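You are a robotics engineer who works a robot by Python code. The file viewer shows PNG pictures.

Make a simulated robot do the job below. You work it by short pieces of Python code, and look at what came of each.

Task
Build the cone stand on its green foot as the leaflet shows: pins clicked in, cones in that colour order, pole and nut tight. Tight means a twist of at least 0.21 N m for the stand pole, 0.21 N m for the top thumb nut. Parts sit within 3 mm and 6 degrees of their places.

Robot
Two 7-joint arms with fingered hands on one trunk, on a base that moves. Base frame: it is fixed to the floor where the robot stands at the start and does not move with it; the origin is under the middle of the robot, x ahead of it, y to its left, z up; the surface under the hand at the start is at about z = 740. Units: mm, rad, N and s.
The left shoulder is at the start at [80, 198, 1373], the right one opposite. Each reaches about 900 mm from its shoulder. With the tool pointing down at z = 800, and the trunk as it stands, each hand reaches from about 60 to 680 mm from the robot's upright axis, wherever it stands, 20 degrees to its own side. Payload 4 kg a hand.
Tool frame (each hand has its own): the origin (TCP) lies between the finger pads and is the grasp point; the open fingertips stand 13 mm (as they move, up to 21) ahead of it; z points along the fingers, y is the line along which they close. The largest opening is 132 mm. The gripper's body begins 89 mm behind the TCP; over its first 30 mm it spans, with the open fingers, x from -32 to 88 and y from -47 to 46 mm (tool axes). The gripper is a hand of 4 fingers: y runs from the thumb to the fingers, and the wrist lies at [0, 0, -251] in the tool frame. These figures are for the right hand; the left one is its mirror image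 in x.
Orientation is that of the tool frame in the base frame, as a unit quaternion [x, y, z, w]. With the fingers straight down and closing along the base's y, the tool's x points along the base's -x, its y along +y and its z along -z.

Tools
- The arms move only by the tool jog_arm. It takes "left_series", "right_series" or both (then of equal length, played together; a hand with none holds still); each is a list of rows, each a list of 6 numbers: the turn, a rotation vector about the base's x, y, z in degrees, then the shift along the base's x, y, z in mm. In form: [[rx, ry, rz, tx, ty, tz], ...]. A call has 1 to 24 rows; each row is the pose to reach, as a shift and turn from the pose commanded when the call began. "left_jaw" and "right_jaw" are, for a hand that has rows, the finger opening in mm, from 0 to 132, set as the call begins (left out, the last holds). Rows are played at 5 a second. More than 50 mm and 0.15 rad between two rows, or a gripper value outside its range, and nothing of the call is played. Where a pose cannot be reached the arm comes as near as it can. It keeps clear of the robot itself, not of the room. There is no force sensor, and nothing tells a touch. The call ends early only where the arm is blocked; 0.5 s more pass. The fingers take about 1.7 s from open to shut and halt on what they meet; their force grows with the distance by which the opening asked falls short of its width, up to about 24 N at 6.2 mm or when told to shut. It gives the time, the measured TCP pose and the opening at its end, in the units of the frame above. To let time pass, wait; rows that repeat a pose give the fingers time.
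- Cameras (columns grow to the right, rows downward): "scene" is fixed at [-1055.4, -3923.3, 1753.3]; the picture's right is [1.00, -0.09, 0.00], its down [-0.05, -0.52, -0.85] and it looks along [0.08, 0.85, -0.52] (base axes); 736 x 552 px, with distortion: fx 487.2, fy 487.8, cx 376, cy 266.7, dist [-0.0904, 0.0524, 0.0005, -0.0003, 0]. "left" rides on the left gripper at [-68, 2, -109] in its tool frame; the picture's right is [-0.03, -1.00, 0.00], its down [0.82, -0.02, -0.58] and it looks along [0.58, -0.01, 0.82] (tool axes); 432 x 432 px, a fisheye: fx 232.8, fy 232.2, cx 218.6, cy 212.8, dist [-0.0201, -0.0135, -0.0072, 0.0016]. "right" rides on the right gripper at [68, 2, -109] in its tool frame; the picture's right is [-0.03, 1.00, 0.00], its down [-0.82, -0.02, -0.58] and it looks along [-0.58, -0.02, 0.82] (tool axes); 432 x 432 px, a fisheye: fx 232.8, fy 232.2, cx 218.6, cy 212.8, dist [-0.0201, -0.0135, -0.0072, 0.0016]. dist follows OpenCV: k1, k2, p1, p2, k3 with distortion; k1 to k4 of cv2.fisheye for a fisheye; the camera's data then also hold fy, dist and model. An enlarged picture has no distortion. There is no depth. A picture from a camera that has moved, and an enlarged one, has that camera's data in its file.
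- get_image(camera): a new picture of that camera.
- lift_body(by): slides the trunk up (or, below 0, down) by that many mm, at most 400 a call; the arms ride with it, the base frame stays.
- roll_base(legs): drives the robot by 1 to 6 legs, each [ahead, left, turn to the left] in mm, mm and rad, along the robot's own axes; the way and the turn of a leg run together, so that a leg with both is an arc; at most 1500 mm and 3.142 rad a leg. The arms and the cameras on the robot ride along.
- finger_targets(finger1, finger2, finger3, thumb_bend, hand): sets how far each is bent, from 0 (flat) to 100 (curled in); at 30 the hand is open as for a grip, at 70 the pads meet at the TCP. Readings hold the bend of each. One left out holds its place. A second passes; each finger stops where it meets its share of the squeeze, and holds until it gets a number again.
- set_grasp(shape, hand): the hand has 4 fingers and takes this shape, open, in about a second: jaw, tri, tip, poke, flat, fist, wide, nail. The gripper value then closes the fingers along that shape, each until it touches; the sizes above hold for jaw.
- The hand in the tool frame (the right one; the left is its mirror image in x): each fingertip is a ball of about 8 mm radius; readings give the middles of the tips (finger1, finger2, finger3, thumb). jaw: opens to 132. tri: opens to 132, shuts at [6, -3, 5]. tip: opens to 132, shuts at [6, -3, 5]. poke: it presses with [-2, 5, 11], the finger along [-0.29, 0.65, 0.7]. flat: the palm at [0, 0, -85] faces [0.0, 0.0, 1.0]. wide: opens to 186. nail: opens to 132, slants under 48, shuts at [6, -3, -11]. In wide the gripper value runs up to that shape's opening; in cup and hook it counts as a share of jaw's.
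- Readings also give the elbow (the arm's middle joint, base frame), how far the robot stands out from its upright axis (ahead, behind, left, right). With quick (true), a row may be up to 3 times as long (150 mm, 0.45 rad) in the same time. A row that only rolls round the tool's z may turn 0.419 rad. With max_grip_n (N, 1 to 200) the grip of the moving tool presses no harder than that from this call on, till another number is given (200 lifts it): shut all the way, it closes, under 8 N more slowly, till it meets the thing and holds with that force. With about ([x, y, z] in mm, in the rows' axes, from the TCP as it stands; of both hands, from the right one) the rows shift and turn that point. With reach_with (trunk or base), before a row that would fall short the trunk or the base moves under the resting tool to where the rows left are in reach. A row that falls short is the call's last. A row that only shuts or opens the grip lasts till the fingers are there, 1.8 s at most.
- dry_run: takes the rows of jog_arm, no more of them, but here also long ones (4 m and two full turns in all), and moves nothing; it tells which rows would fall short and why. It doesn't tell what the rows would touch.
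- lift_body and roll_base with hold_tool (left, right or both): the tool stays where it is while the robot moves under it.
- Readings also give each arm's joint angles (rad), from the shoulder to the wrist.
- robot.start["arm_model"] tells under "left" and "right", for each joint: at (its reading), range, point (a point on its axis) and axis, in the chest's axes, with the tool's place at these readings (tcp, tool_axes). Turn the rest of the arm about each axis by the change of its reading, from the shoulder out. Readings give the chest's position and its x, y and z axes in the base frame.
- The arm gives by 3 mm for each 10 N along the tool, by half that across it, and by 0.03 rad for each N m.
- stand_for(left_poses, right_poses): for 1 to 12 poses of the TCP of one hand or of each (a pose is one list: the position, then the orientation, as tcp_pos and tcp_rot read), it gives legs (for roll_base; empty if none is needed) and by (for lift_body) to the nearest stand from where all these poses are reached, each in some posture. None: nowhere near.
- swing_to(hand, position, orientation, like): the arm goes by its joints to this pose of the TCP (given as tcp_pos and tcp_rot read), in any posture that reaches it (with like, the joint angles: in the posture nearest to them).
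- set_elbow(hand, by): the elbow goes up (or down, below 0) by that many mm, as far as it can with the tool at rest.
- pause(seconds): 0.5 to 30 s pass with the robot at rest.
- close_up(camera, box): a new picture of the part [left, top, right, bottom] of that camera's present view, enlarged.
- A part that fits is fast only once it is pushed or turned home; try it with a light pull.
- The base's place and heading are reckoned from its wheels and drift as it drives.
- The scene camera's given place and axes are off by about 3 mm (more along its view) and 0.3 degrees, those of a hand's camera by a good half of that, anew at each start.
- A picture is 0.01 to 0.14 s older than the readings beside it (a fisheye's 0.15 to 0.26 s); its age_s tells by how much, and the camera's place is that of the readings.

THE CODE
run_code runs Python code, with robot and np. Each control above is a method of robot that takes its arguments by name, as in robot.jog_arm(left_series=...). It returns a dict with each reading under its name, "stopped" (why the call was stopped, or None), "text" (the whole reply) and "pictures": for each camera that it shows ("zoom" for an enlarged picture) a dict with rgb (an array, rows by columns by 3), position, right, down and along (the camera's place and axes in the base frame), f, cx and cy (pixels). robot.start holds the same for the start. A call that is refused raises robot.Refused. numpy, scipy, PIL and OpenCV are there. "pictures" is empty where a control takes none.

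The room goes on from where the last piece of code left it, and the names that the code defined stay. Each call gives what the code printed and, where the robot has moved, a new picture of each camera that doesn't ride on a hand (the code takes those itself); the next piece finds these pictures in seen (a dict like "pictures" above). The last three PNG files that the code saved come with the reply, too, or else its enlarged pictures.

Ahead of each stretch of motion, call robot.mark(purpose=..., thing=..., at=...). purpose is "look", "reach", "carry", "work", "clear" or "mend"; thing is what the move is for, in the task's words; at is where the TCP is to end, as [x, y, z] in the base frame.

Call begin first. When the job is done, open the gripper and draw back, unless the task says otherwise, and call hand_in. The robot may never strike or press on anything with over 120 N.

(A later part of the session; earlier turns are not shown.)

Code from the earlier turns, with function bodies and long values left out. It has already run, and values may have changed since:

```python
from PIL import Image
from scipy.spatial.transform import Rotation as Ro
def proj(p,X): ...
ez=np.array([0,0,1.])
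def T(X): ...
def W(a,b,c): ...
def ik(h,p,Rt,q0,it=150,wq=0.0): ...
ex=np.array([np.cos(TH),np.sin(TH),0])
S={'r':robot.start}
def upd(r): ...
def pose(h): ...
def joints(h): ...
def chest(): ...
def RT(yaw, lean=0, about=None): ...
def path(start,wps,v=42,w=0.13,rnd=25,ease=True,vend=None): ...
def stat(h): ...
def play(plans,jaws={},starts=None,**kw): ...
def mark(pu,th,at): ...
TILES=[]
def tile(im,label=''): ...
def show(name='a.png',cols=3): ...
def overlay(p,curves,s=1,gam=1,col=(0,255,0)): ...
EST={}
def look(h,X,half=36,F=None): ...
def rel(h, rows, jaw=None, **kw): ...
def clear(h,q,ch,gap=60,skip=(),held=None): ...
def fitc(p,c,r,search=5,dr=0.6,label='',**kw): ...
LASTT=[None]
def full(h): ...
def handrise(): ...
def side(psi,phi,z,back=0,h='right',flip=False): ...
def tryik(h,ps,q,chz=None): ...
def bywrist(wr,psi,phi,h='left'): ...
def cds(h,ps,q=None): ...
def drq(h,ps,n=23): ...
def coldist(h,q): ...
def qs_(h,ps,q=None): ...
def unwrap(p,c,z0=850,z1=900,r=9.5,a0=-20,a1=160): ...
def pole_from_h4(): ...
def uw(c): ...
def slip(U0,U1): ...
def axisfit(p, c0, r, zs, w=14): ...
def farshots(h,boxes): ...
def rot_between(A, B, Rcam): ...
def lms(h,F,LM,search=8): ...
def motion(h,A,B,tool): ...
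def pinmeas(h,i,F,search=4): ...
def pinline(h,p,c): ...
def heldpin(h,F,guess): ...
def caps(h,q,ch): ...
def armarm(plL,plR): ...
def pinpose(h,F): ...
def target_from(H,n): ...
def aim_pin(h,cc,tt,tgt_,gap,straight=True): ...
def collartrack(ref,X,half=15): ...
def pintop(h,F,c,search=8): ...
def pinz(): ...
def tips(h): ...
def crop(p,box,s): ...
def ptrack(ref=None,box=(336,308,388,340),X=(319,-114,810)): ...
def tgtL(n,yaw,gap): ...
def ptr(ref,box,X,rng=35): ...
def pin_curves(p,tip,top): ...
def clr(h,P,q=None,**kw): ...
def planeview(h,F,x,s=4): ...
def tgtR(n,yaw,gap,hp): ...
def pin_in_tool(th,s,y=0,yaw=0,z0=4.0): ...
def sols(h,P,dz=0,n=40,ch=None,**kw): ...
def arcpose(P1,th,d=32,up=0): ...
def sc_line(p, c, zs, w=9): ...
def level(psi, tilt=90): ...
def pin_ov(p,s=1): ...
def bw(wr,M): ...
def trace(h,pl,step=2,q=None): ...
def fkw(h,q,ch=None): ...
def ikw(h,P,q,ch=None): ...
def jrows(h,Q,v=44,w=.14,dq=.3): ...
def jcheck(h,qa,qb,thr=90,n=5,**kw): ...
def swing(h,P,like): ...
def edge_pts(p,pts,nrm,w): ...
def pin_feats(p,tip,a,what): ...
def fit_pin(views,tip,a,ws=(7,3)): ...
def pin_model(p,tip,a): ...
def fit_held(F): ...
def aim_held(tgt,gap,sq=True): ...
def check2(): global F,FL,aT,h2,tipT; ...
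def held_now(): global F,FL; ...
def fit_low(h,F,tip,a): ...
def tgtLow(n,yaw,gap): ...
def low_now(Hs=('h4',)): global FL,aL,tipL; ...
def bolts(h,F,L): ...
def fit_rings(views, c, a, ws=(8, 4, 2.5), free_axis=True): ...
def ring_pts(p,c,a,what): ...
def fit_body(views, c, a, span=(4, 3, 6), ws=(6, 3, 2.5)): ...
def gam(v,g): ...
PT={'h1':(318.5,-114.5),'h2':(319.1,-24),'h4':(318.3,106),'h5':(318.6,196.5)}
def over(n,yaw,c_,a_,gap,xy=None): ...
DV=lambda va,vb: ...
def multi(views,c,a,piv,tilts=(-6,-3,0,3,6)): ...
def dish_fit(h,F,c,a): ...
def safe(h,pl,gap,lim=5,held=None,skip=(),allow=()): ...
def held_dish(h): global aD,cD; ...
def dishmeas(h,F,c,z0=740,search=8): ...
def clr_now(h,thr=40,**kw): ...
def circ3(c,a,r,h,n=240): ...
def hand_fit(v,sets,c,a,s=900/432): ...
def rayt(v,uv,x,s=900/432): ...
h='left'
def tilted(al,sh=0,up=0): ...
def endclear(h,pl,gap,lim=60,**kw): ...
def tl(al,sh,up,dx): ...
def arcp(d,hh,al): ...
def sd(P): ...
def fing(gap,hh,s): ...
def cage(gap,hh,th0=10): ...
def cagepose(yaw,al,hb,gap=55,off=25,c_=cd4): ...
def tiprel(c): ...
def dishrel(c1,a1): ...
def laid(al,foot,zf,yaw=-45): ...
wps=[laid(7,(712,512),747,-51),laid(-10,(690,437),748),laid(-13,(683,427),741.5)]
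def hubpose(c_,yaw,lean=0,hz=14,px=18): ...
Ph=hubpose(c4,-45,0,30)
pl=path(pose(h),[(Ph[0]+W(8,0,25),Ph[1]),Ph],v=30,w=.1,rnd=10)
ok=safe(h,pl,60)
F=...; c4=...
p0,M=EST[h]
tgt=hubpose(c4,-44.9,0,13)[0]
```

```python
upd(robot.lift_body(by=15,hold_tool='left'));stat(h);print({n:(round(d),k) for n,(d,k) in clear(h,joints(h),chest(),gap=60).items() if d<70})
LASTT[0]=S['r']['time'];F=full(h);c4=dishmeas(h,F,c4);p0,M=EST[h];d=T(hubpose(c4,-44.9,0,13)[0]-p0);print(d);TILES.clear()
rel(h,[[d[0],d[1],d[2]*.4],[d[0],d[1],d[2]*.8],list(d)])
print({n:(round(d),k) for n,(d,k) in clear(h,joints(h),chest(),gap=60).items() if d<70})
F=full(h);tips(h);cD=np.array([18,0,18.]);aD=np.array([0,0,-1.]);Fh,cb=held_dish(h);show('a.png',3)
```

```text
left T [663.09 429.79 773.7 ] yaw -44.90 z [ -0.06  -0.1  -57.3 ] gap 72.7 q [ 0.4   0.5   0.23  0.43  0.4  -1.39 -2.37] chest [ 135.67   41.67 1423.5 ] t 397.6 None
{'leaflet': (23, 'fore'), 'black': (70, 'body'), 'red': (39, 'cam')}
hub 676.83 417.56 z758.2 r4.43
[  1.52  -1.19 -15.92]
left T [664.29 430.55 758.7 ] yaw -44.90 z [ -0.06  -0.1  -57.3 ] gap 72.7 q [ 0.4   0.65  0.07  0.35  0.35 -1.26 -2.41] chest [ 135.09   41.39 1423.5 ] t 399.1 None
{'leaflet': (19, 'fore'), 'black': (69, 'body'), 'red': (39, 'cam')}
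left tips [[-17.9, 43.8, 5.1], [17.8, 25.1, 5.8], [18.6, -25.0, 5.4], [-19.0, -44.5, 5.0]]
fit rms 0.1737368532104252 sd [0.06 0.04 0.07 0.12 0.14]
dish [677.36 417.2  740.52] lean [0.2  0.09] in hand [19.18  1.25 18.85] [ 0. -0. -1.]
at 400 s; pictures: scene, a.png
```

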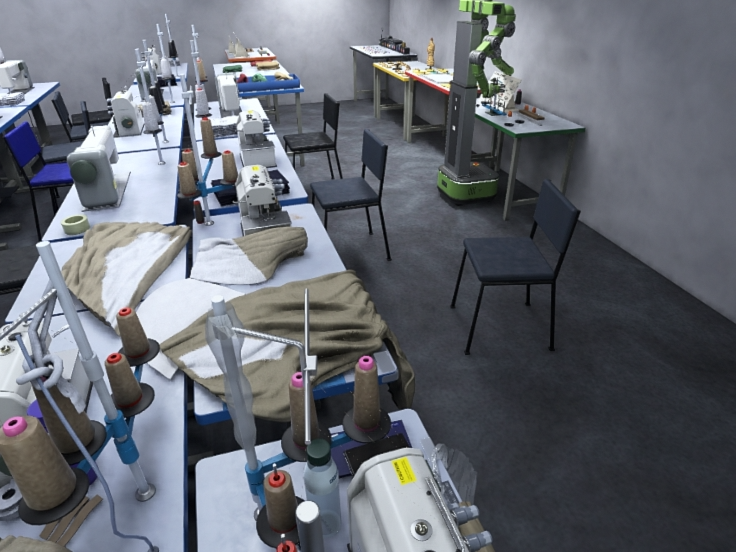

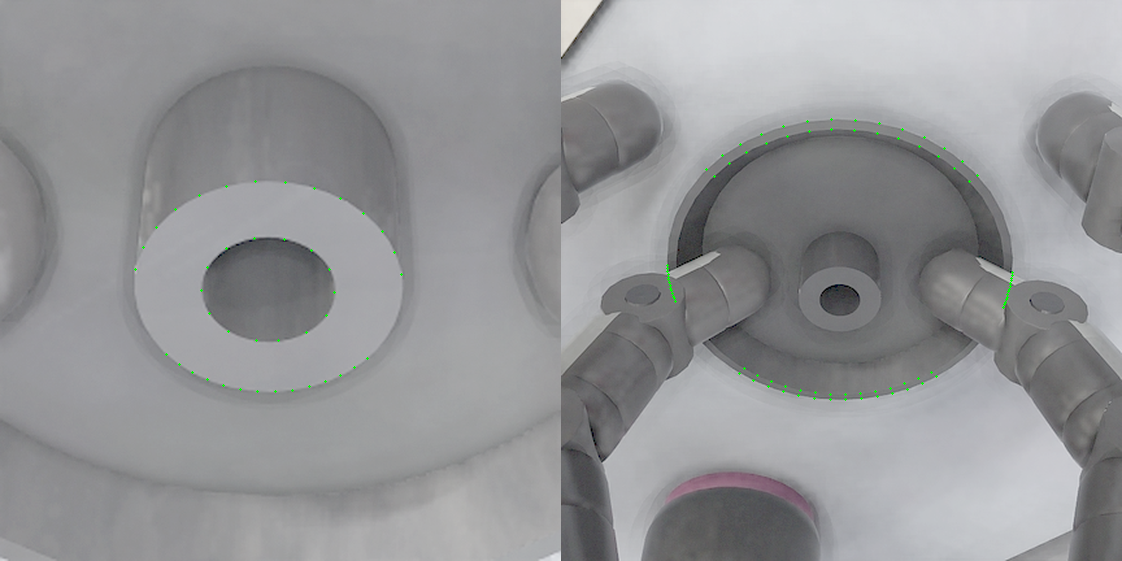

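```python
r=upd(robot.finger_targets(finger2=68,finger3=68,hand='left'));tips(h);print(r['left_bend'])
Fh,cb=held_dish(h);tips(h);show('a.png',3)
```

```text
left tips [[-17.9, 43.8, 5.1], [17.7, 19.5, 7.1], [18.2, -18.6, 7.1], [-19.0, -44.5, 5.0]]
[48.0, 63.0, 62.0, 48.0]
fit rms 0.18810309084254573 sd [0.05 0.04 0.06 0.12 0.13]
dish [676.06 416.41 739.95] lean [0.41 0.08] in hand [18.8   4.27 20.51] [ 0.01 -0.01 -1.  ]
left tips [[-17.9, 43.8, 5.1], [18.0, 20.3, 7.0], [18.2, -18.6, 7.1], [-19.0, -44.5, 5.0]]
at 401 s; pictures: scene, a.png
```

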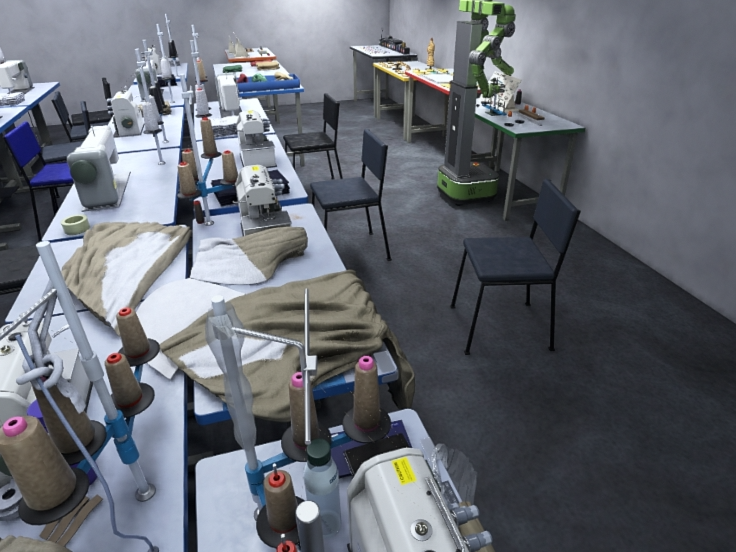

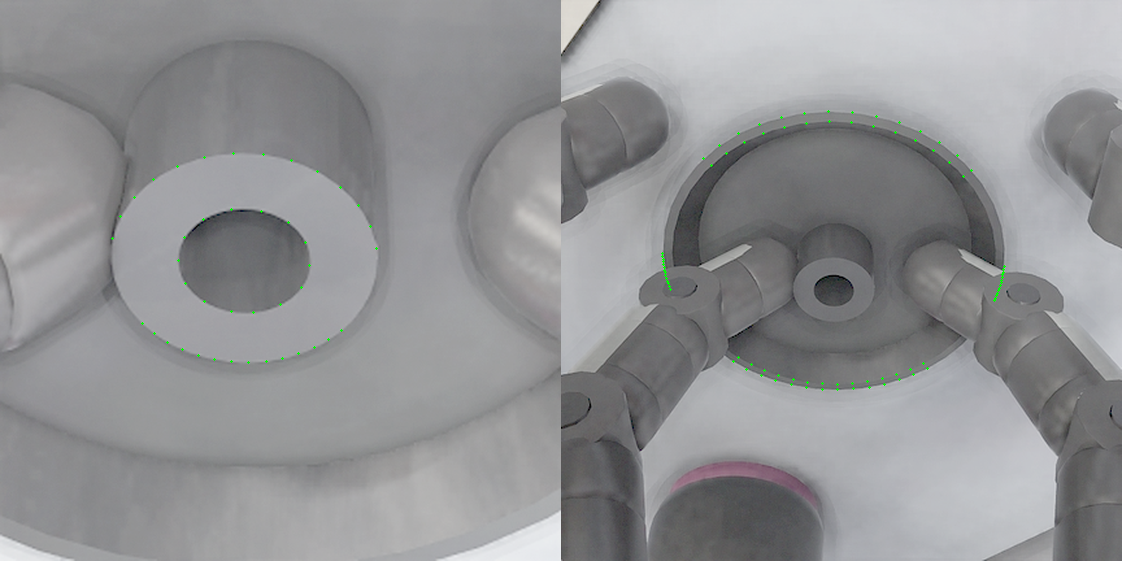

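```python
rel(h,[[0,0,2]]);tips(h);Fh,cb=held_dish(h);tips(h);print(S['r']['left_bend']);show('a.png',3)
```

```text
left T [665.32 431.03 759.9 ] yaw -45.01 z [  0.2   -0.11 -57.3 ] gap 72.9 q [ 0.4   0.64  0.08  0.36  0.36 -1.27 -2.41] chest [ 133.23   40.89 1423.6 ] t 401.9 None
left tips [[-17.9, 43.8, 5.1], [18.0, 20.3, 7.0], [18.6, -19.8, 7.3], [-19.0, -44.5, 5.0]]
fit rms 0.12749703638136428 sd [0.05 0.04 0.06 0.11 0.13]
dish [675.88 416.5  740.22] lean [0.36 0.24] in hand [18.64  3.02 21.05] [ 0.01 -0.01 -1.  ]
left tips [[-17.9, 43.8, 5.1], [17.6, 17.7, 8.0], [18.0, -21.0, 7.8], [-19.0, -44.5, 5.0]]
[48.0, 63.0, 61.0, 48.0]
at 402 s; pictures: scene, a.png
```

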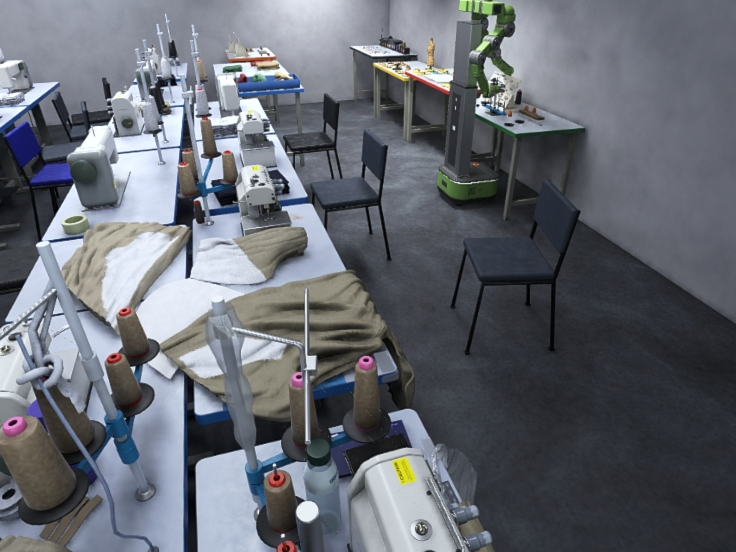

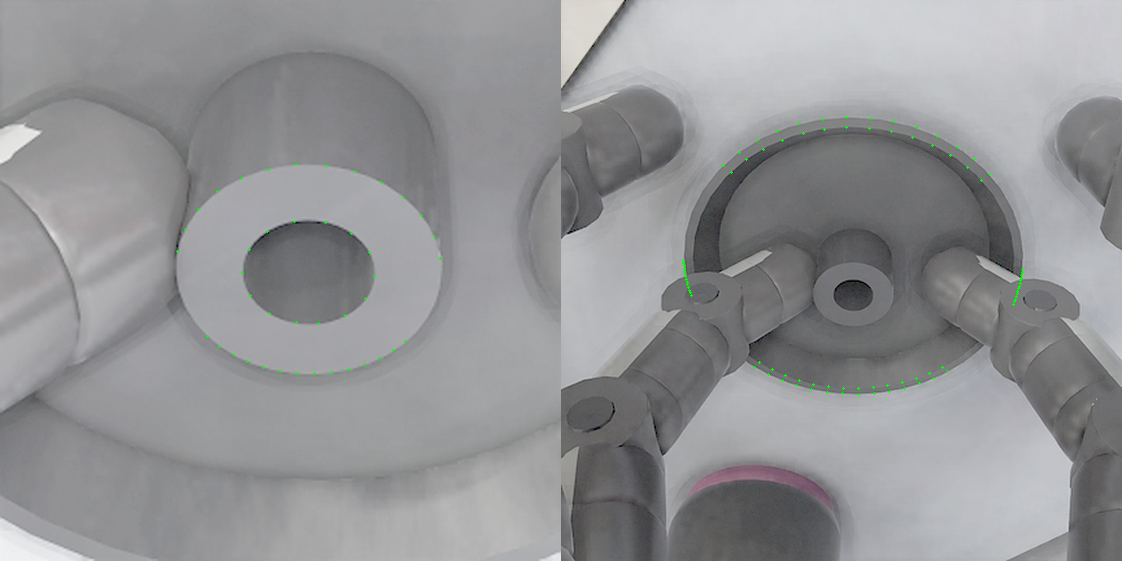

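```python
rel(h,[[0,0,1.6]]);tips(h);Fh,cb=held_dish(h);tips(h);print(S['r']['left_bend']);show('a.png',3)
```

```text
left T [665.7  431.35 761.4 ] yaw -45.01 z [ -0.01  -0.26 -57.3 ] gap 72.9 q [ 0.4   0.63  0.1   0.36  0.36 -1.28 -2.4 ] chest [ 134.86   41.75 1423.7 ] t 403.0 None
left tips [[-17.9, 43.8, 5.1], [18.6, 17.4, 8.8], [18.0, -21.0, 7.8], [-19.0, -44.5, 5.0]]
fit rms 0.2132603334746278 sd [0.05 0.04 0.06 0.12 0.13]
dish [678.22 418.32 739.6 ] lean [0.31 0.17] in hand [18.79  1.97 22.49] [ 0.   -0.01 -1.  ]
left tips [[-17.9, 43.8, 5.1], [18.2, 16.8, 9.0], [18.0, -19.3, 8.8], [-19.0, -44.5, 5.0]]
[48.0, 63.0, 62.0, 48.0]
at 403 s; pictures: scene, a.png
```

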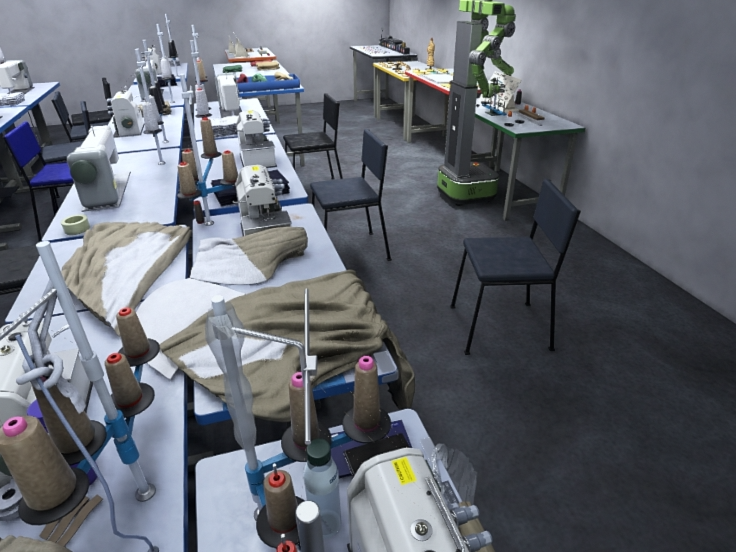

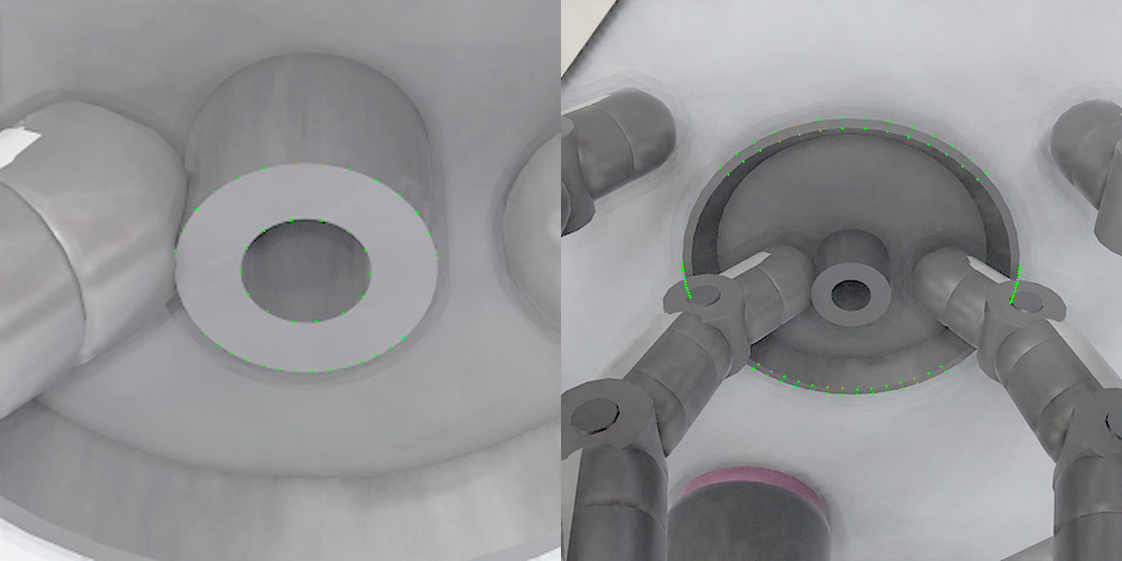

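```python
rel(h,[[0,0,-.6]]*6,max_grip_n=5);tips(h);Fh,cb=held_dish(h);tips(h);print(S['r']['left_bend']);show('a.png',3)
```

```text
left T [665.52 430.98 761.7 ] yaw -45.01 z [  0.2   -0.11 -57.3 ] gap 72.9 q [ 0.4   0.62  0.1   0.36  0.36 -1.28 -2.4 ] chest [ 133.82   40.76 1423.6 ] t 405.0 None
left tips [[-17.9, 43.8, 5.1], [18.1, 16.8, 9.5], [17.2, -17.5, 9.3], [-19.0, -44.5, 5.0]]
fit rms 0.1567943676499335 sd [0.05 0.04 0.07 0.12 0.14]
dish [679.17 419.27 739.61] lean [0.29 0.05] in hand [18.67  0.22 22.7 ] [ 0.01 -0.   -1.  ]
left tips [[-17.9, 43.8, 5.1], [18.1, 16.8, 9.5], [17.2, -17.5, 9.3], [-19.0, -44.5, 5.0]]
[48.0, 64.0, 62.0, 48.0]
at 406 s; pictures: scene, a.png
```

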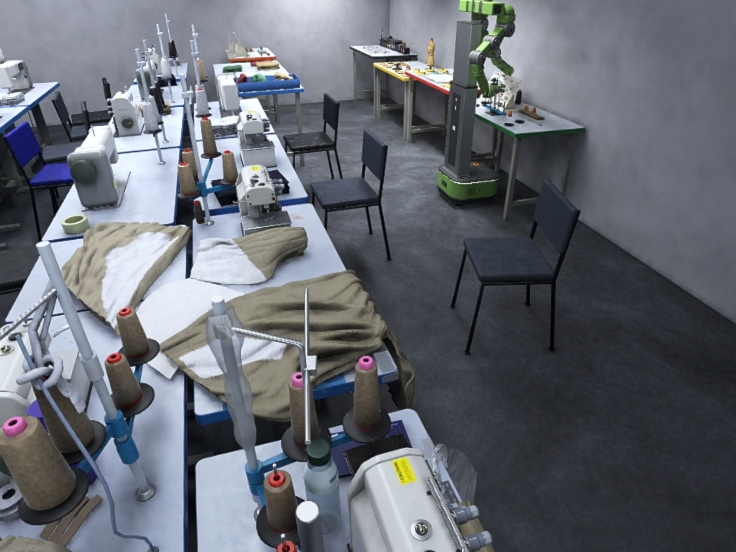

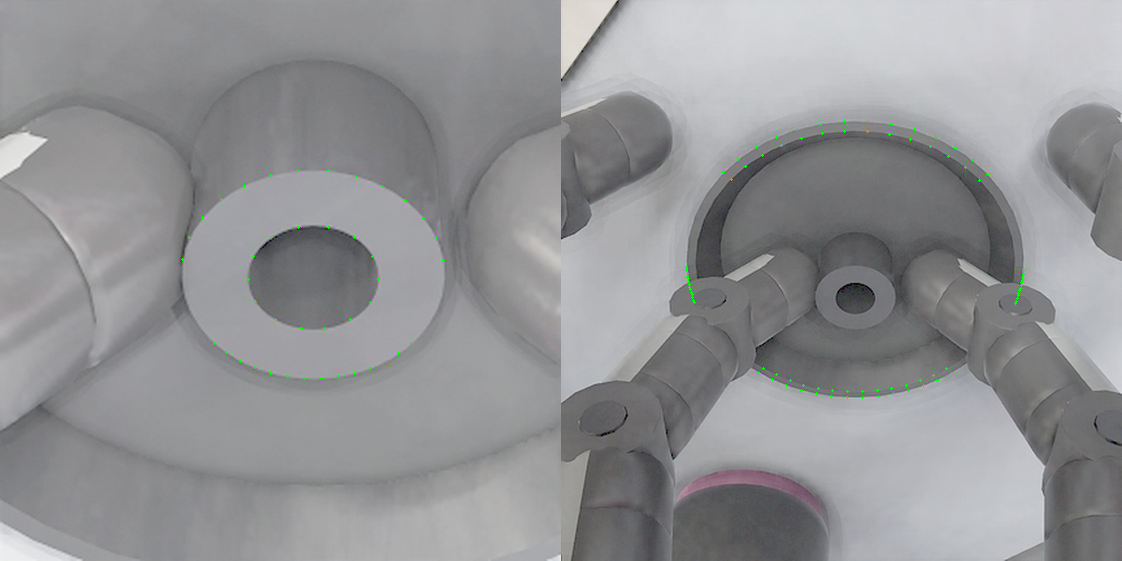

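```python
rel(h,[[0,0,1.0]]*6,max_grip_n=24);tips(h);Fh,cb=held_dish(h);tips(h);print(S['r']['left_bend']);show('a.png',3)
```

```text
left T [666.82 431.3  762.3 ] yaw -45.01 z [  0.1   -0.06 -57.3 ] gap 72.9 q [ 0.4   0.62  0.11  0.37  0.36 -1.29 -2.4 ] chest [ 133.96   40.93 1423.6 ] t 406.8 None
left tips [[-17.9, 43.8, 5.1], [18.1, 16.8, 9.5], [17.9, -18.6, 8.2], [-19.0, -44.5, 5.0]]
fit rms 0.1793817877106729 sd [0.06 0.04 0.07 0.13 0.14]
dish [679.4  418.81 739.39] lean [0.36 0.15] in hand [18.7  -0.07 22.84] [ 0.01 -0.01 -1.  ]
left tips [[-17.9, 43.8, 5.1], [18.1, 16.8, 9.5], [17.9, -18.6, 8.2], [-19.0, -44.5, 5.0]]
[48.0, 64.0, 62.0, 48.0]
at 407 s; pictures: scene, a.png
```

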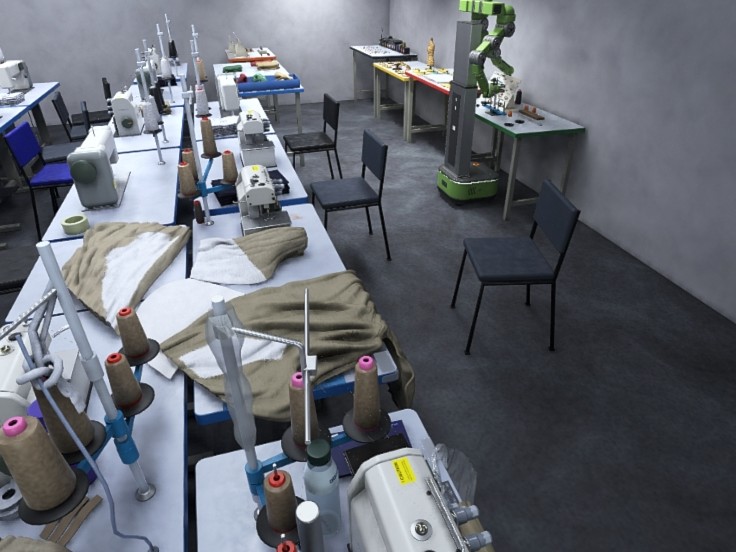

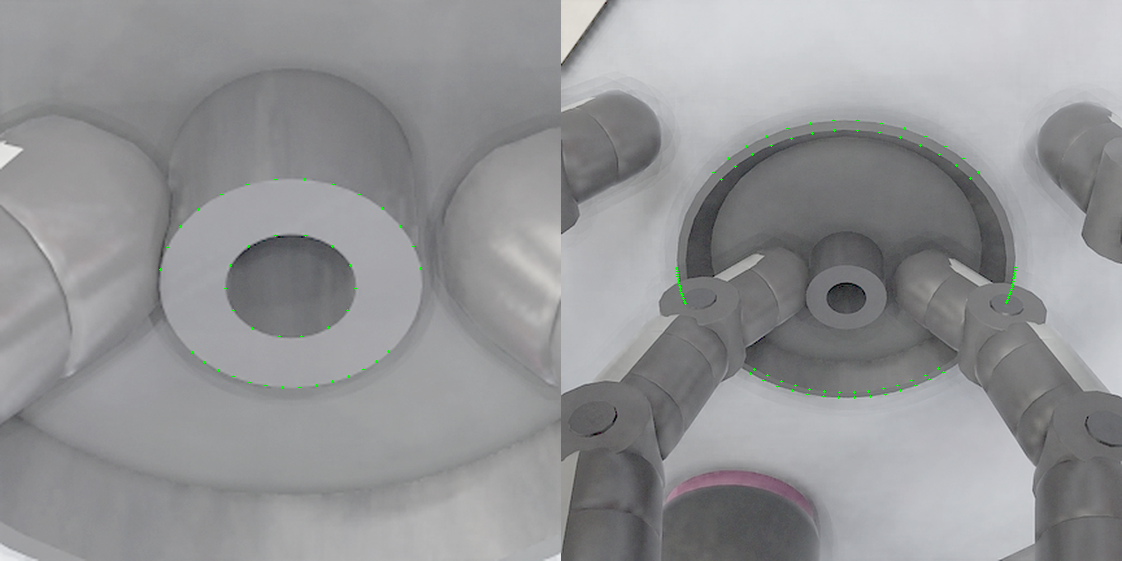

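```python
r=upd(robot.finger_targets(finger2=69,finger3=69,hand='left'));print(r['text'].split('time:')[0]);tips(h);print(r['left_bend'])
Fh,cb=held_dish(h);tips(h);show('a.png',3)
```

```text
left tips [[-17.9, 43.8, 5.1], [17.4, 15.7, 7.5], [18.4, -13.6, 6.6], [-19.0, -44.5, 5.0]]
[48.0, 65.0, 65.0, 48.0]
fit rms 0.21031835591501086 sd [0.05 0.04 0.06 0.12 0.14]
dish [678.04 418.3  739.94] lean [ 0.07 -0.19] in hand [18.76  0.22 20.9 ] [ 0.    0.01 -1.  ]
left tips [[-17.9, 43.8, 5.1], [17.4, 15.7, 7.5], [18.4, -13.6, 6.6], [-19.0, -44.5, 5.0]]
at 409 s; pictures: scene, a.png
```

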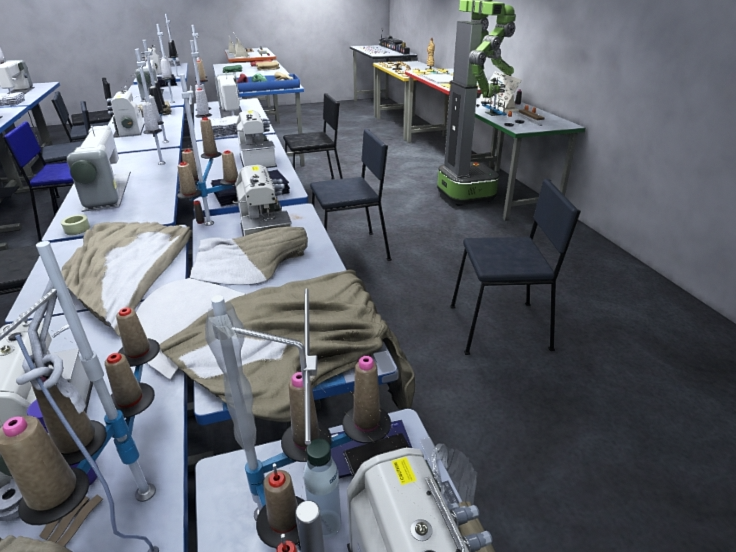

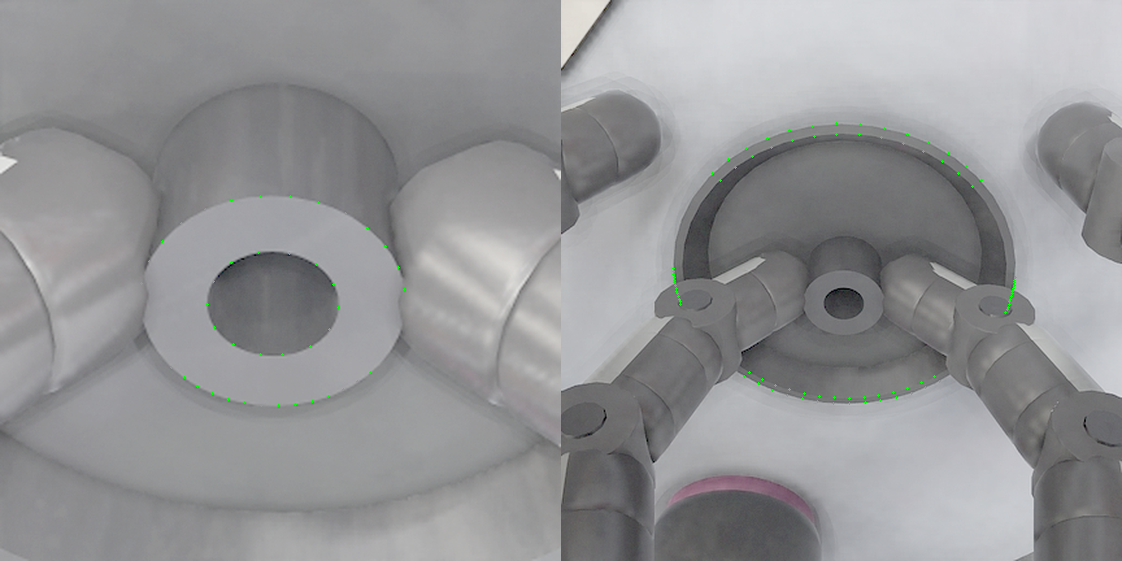

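```python
hd=((-21,-39,3),(58,39,22))
pr,Mr=pose(h);Pe=over(4,-90,cD,aD,14);print(T(Pe[0]))
wps=[(pr+ez*20,None),(W(680,420,900),RT(-45)),(W(665,390,1060),RT(-45)),(W(480,270,1065),RT(-65)),(W(335,150,1000),RT(-88)),(Pe[0]+ez*30,Pe[1]),Pe]
pl=path(pose(h),wps,v=42,w=.13,rnd=18);ok=safe(h,pl,55,held=hd);endclear(h,pl,55,held=hd);print(ok)
import inspect;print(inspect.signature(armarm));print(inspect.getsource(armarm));stat('right')
```

```text
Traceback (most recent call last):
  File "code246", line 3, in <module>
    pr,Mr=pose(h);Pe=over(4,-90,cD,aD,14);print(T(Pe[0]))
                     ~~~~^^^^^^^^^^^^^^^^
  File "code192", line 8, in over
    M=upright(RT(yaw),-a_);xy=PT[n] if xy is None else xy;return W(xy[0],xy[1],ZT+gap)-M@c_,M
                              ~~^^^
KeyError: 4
at 409 s; pictures: none, as the robot has not moved
```

```python
print(PT)
k4=[k for k in PT if '4' in str(k)][0]
pr,Mr=pose(h);Pe=over(k4,-90,cD,aD,14);print(T(Pe[0]))
wps=[(pr+ez*20,None),(W(680,420,900),RT(-45)),(W(665,390,1060),RT(-45)),(W(480,270,1065),RT(-65)),(W(335,150,1000),RT(-88)),(Pe[0]+ez*30,Pe[1]),Pe]
pl=path(pose(h),wps,v=42,w=.13,rnd=18);ok=safe(h,pl,55,held=hd);endclear(h,pl,55,held=hd);print(ok)
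stat('right')
```

```text
{'h1': (318.5, -114.5), 'h2': (319.1, -24), 'h4': (318.3, 106), 'h5': (318.6, 196.5)}
[318.67 124.83 914.83]
left 21 rows; col 50 q [-0.82 -0.97  0.68  2.    0.75 -2.14 -1.59] {'leaflet': (13, 'held', 0), 'pin5s': (16, 'held', 20), 'pin4s': (13, 'held', 20)}
left hand would fall short: row 12, 13, 14, 15, 16, 17, 18, 19, 20, 21, 22 (row 12: the arm would meet the robot's body; short by 31.0 mm and 0.052 rad; another posture of the arm reaches the last pose; with reach_with the robot looks for a place from which the rows are in reach)
  end {'pole': (35, 'wrist'), 'pin5s': (16, 'held'), 'pin4s': (13, 'held')}
False
right T [289.89 -47.97 981.9 ] yaw -115.17 z [44.99 35.45  1.65] gap 23.2 q [-0.37 -1.   -0.21  1.85 -0.67  1.16  1.48] chest [ 134.9    42.36 1422.9 ] t 408.7 None
at 409 s; pictures: scene
```

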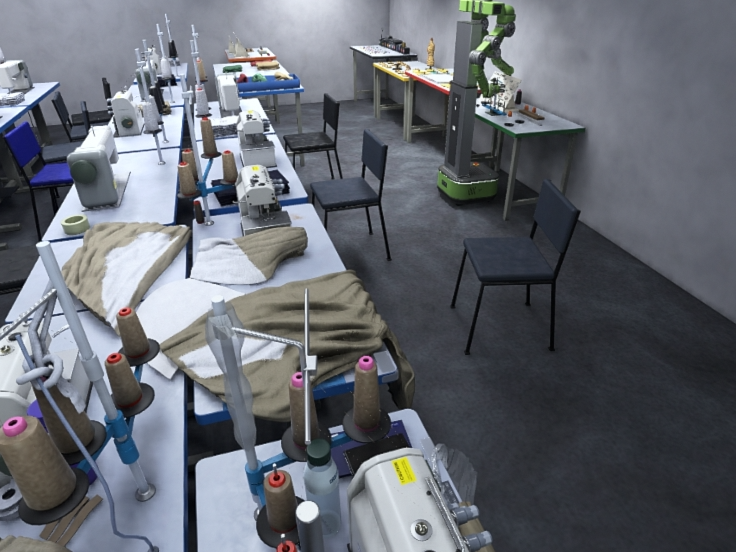

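```python
wps=[(pr+ez*25,None),(W(690,390,900),RT(-45)),(W(680,290,1050),RT(-50)),(W(530,205,1070),RT(-65)),(W(380,150,1035),RT(-82)),(W(322,128,975),RT(-89)),(Pe[0]+ez*25,Pe[1]),Pe]
pl=path(pose(h),wps,v=42,w=.13,rnd=16);ok=safe(h,pl,55,held=hd);armarm(pl,[pose('right')]);print(ok)
if ok:
    mark('carry','black dish',Pe[0]);rel(h,[[0,0,5],[0,0,13],[0,0,22]]);Fh,cb=held_dish(h);tips(h);show('a.png',3)
```

```text
left 21 rows; col 84 q [-0.82 -0.95  0.66  2.02  0.75 -2.14 -1.58] {'leaflet': (13, 'held', 0), 'pin5s': (16, 'held', 20), 'pin4s': (13, 'held', 20)}
every row is in reach
arm-arm (83, 19)
True
left T [662.92 431.27 785.8 ] yaw -44.90 z [ -0.06  -0.1  -57.3 ] gap 72.9 q [ 0.4   0.45  0.3   0.46  0.41 -1.45 -2.34] chest [ 134.78   42.28 1422.9 ] t 409.8 None
fit rms 0.129526077798805 sd [0.05 0.04 0.06 0.12 0.13]
dish [676.21 419.51 764.19] lean [-0.69 -0.98] in hand [18.78  0.17 20.87] [ 0.    0.03 -1.  ]
left tips [[-17.9, 43.8, 5.1], [17.5, 15.4, 8.1], [18.4, -13.6, 6.6], [-19.0, -44.5, 5.0]]
at 410 s; pictures: scene, a.png
```

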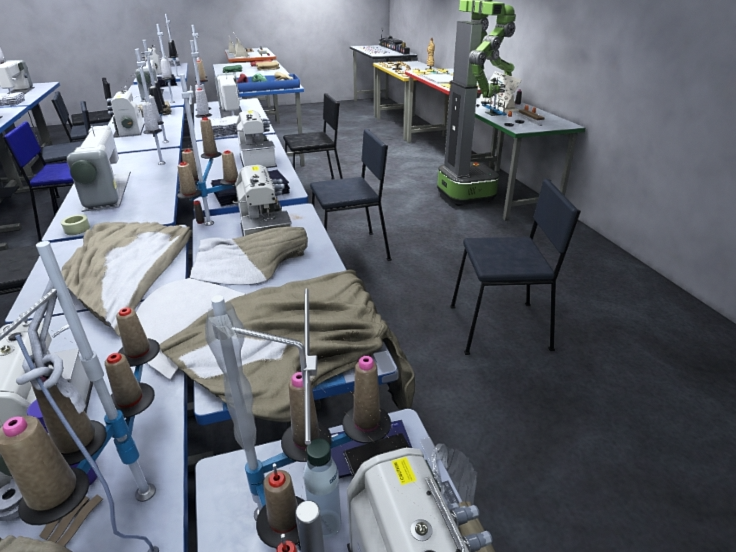

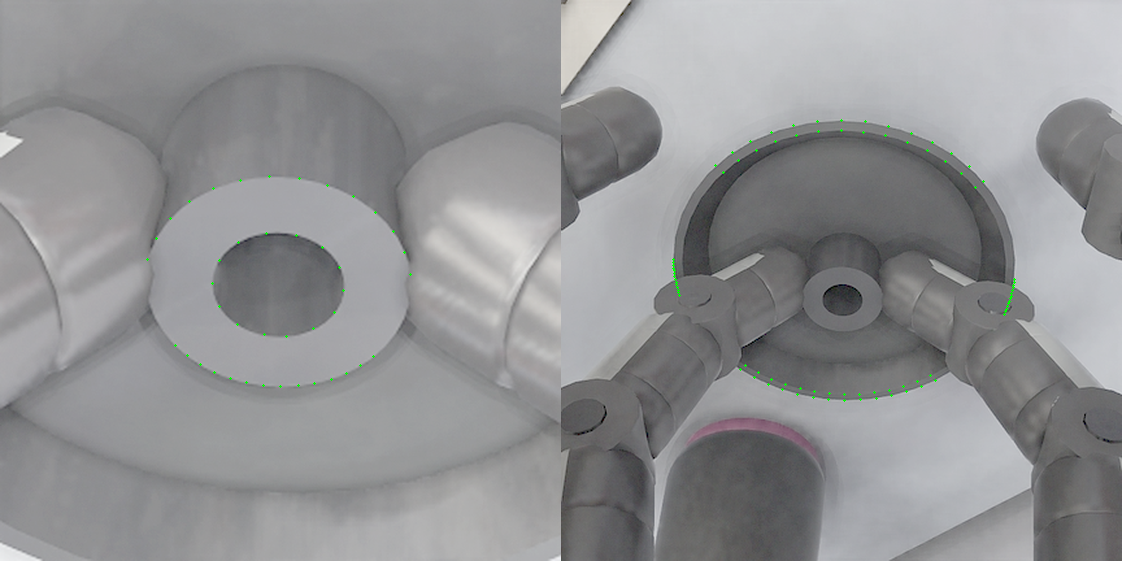

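```python
Pe=over('h4',-90,cD,aD,14);wps=wps[1:-2]+[(Pe[0]+ez*25,Pe[1]),Pe]
pl=path(pose(h),wps,v=42,w=.13,rnd=16);ok=safe(h,pl,55,held=hd)
if ok:
    play({h:pl});Fh,cb=held_dish(h);tips(h);TILES.clear()
    a5=pintop(h,Fh,(PT['h5'][0],PT['h5'][1],878));print(a5);tile(Image.fromarray(gam(Fh,.7)['rgb']).resize((864,864)));tile(look('scene',W(318,100,880),20));show('a.png',2)
```

```text
left 21 rows; col 84 q [-0.79 -0.96  0.7   1.99  0.77 -2.16 -1.6 ] {'leaflet': (22, 'held', 0), 'pin5s': (16, 'held', 20), 'pin4s': (13, 'held', 20)}
every row is in reach
left T [319.33 123.37 913.  ] yaw -89.78 z [ -1.15  -0.04 -57.29] gap 73.1 q [-0.8  -0.91  0.61  2.04  0.78 -2.18 -1.57] chest [ 133.18   41.11 1424.6 ] t 415.0 None
fit rms 0.18216279586173495 sd [0.02 0.06 0.07 0.12 0.12]
dish [319.5  106.81 893.09] lean [-4.23 -0.12] in hand [19.28  0.76 20.64] [ 0.    0.09 -1.  ]
left tips [[-17.9, 43.8, 5.1], [18.8, 17.0, 8.3], [17.6, -12.0, 6.2], [-19.0, -44.5, 5.0]]
top 322.05 197.73 z878.0 r4.00
[322.05 197.73 878.  ]
at 415 s; pictures: scene, a.png
```

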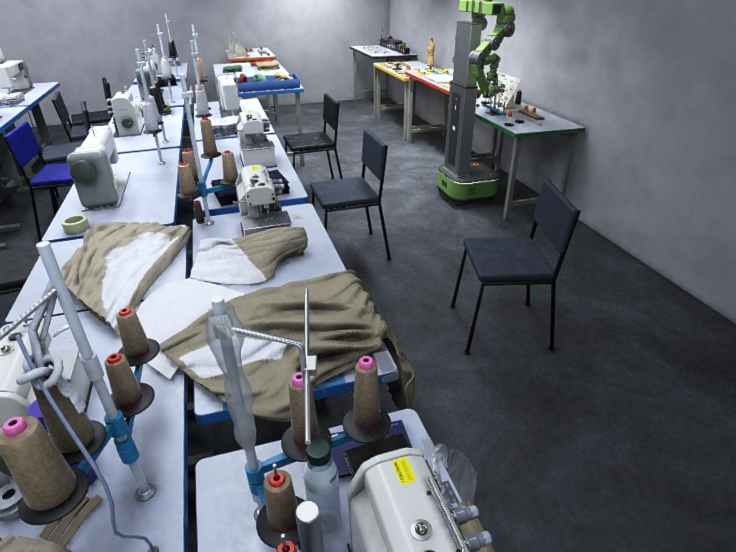

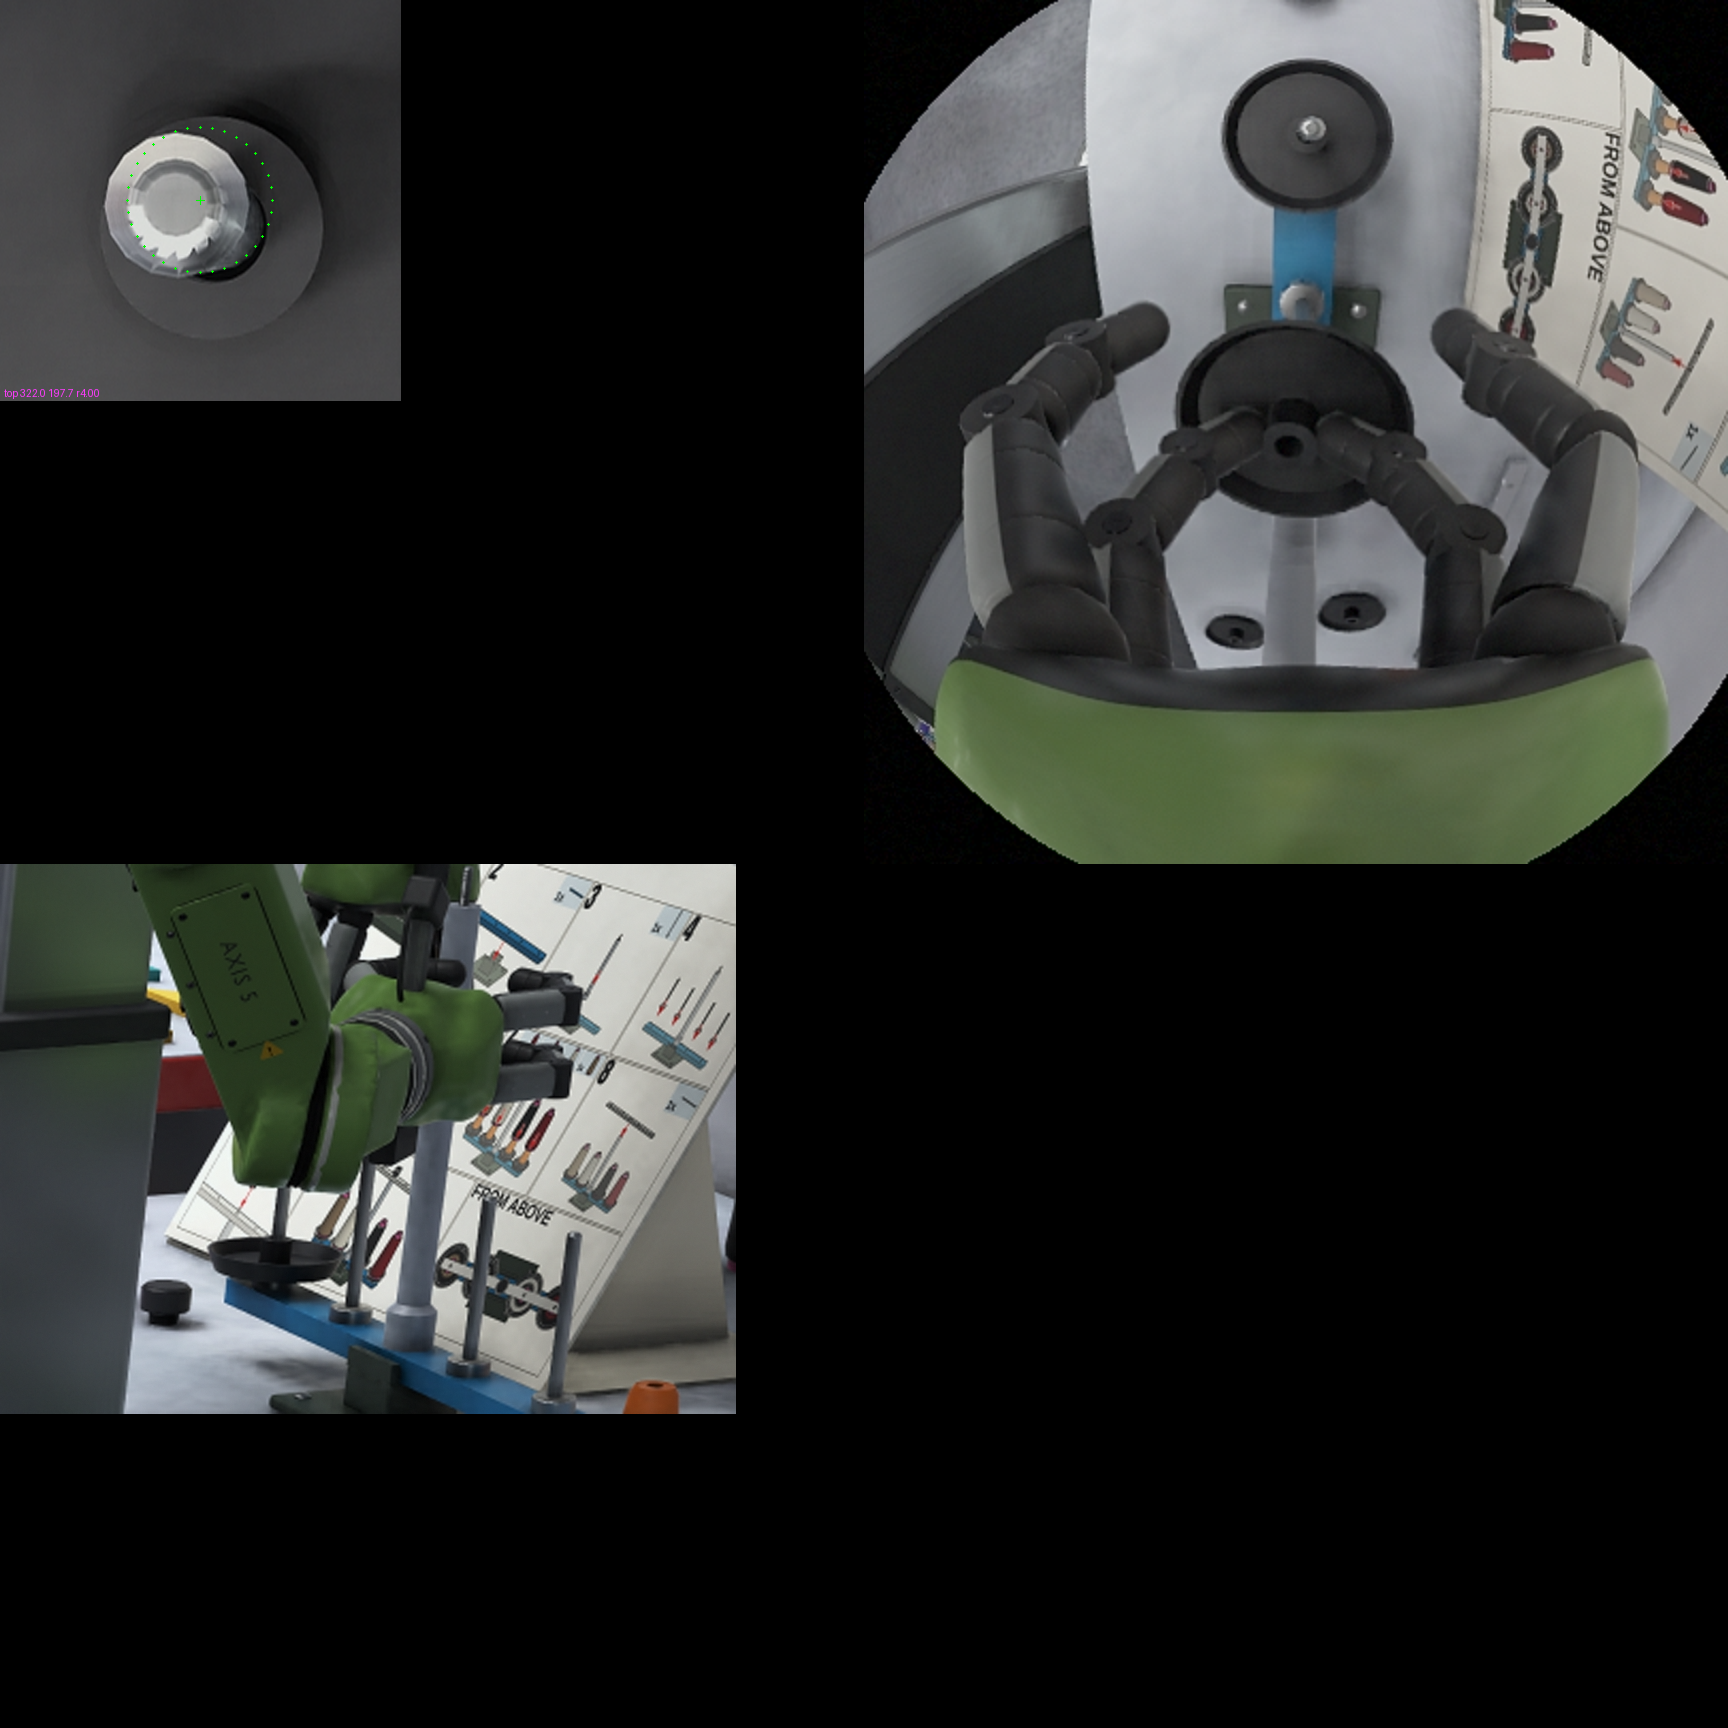

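```python
v=look(h,W(320,107,815),36,F=Fh)
cur=[proj(v,circ3(W(318.3,106,792.1),ez+0*ex,10.5,0,40))]+[proj(v,np.array([W(318.3+s*4,106,z) for z in range(795,880,5)])) for s in (-1,1)]
tile(overlay(v,cur,2,gam=.8))
a5=fitc(look(h,W(321,198,878),26,F=Fh),np.array([321.8,198.9,878]),4.0,1,0,'top')
b5=fitc(look(h,W(321,198,810),26,F=Fh),np.array([320,198.,810.1]),9.0,4,0.3,'hub5',gam=.5)
c4_=fitc(v,np.array([320,108.,792.1]),10.5,4,1,'collar4',arc=(0,180))
show('a.png',2)
```

```text
top 321.73 199.00 z878.0 r4.00
hub5 320.04 198.33 z810.1 r8.98
collar4 319.77 108.49 z792.1 r11.19
at 415 s; pictures: a.png
```

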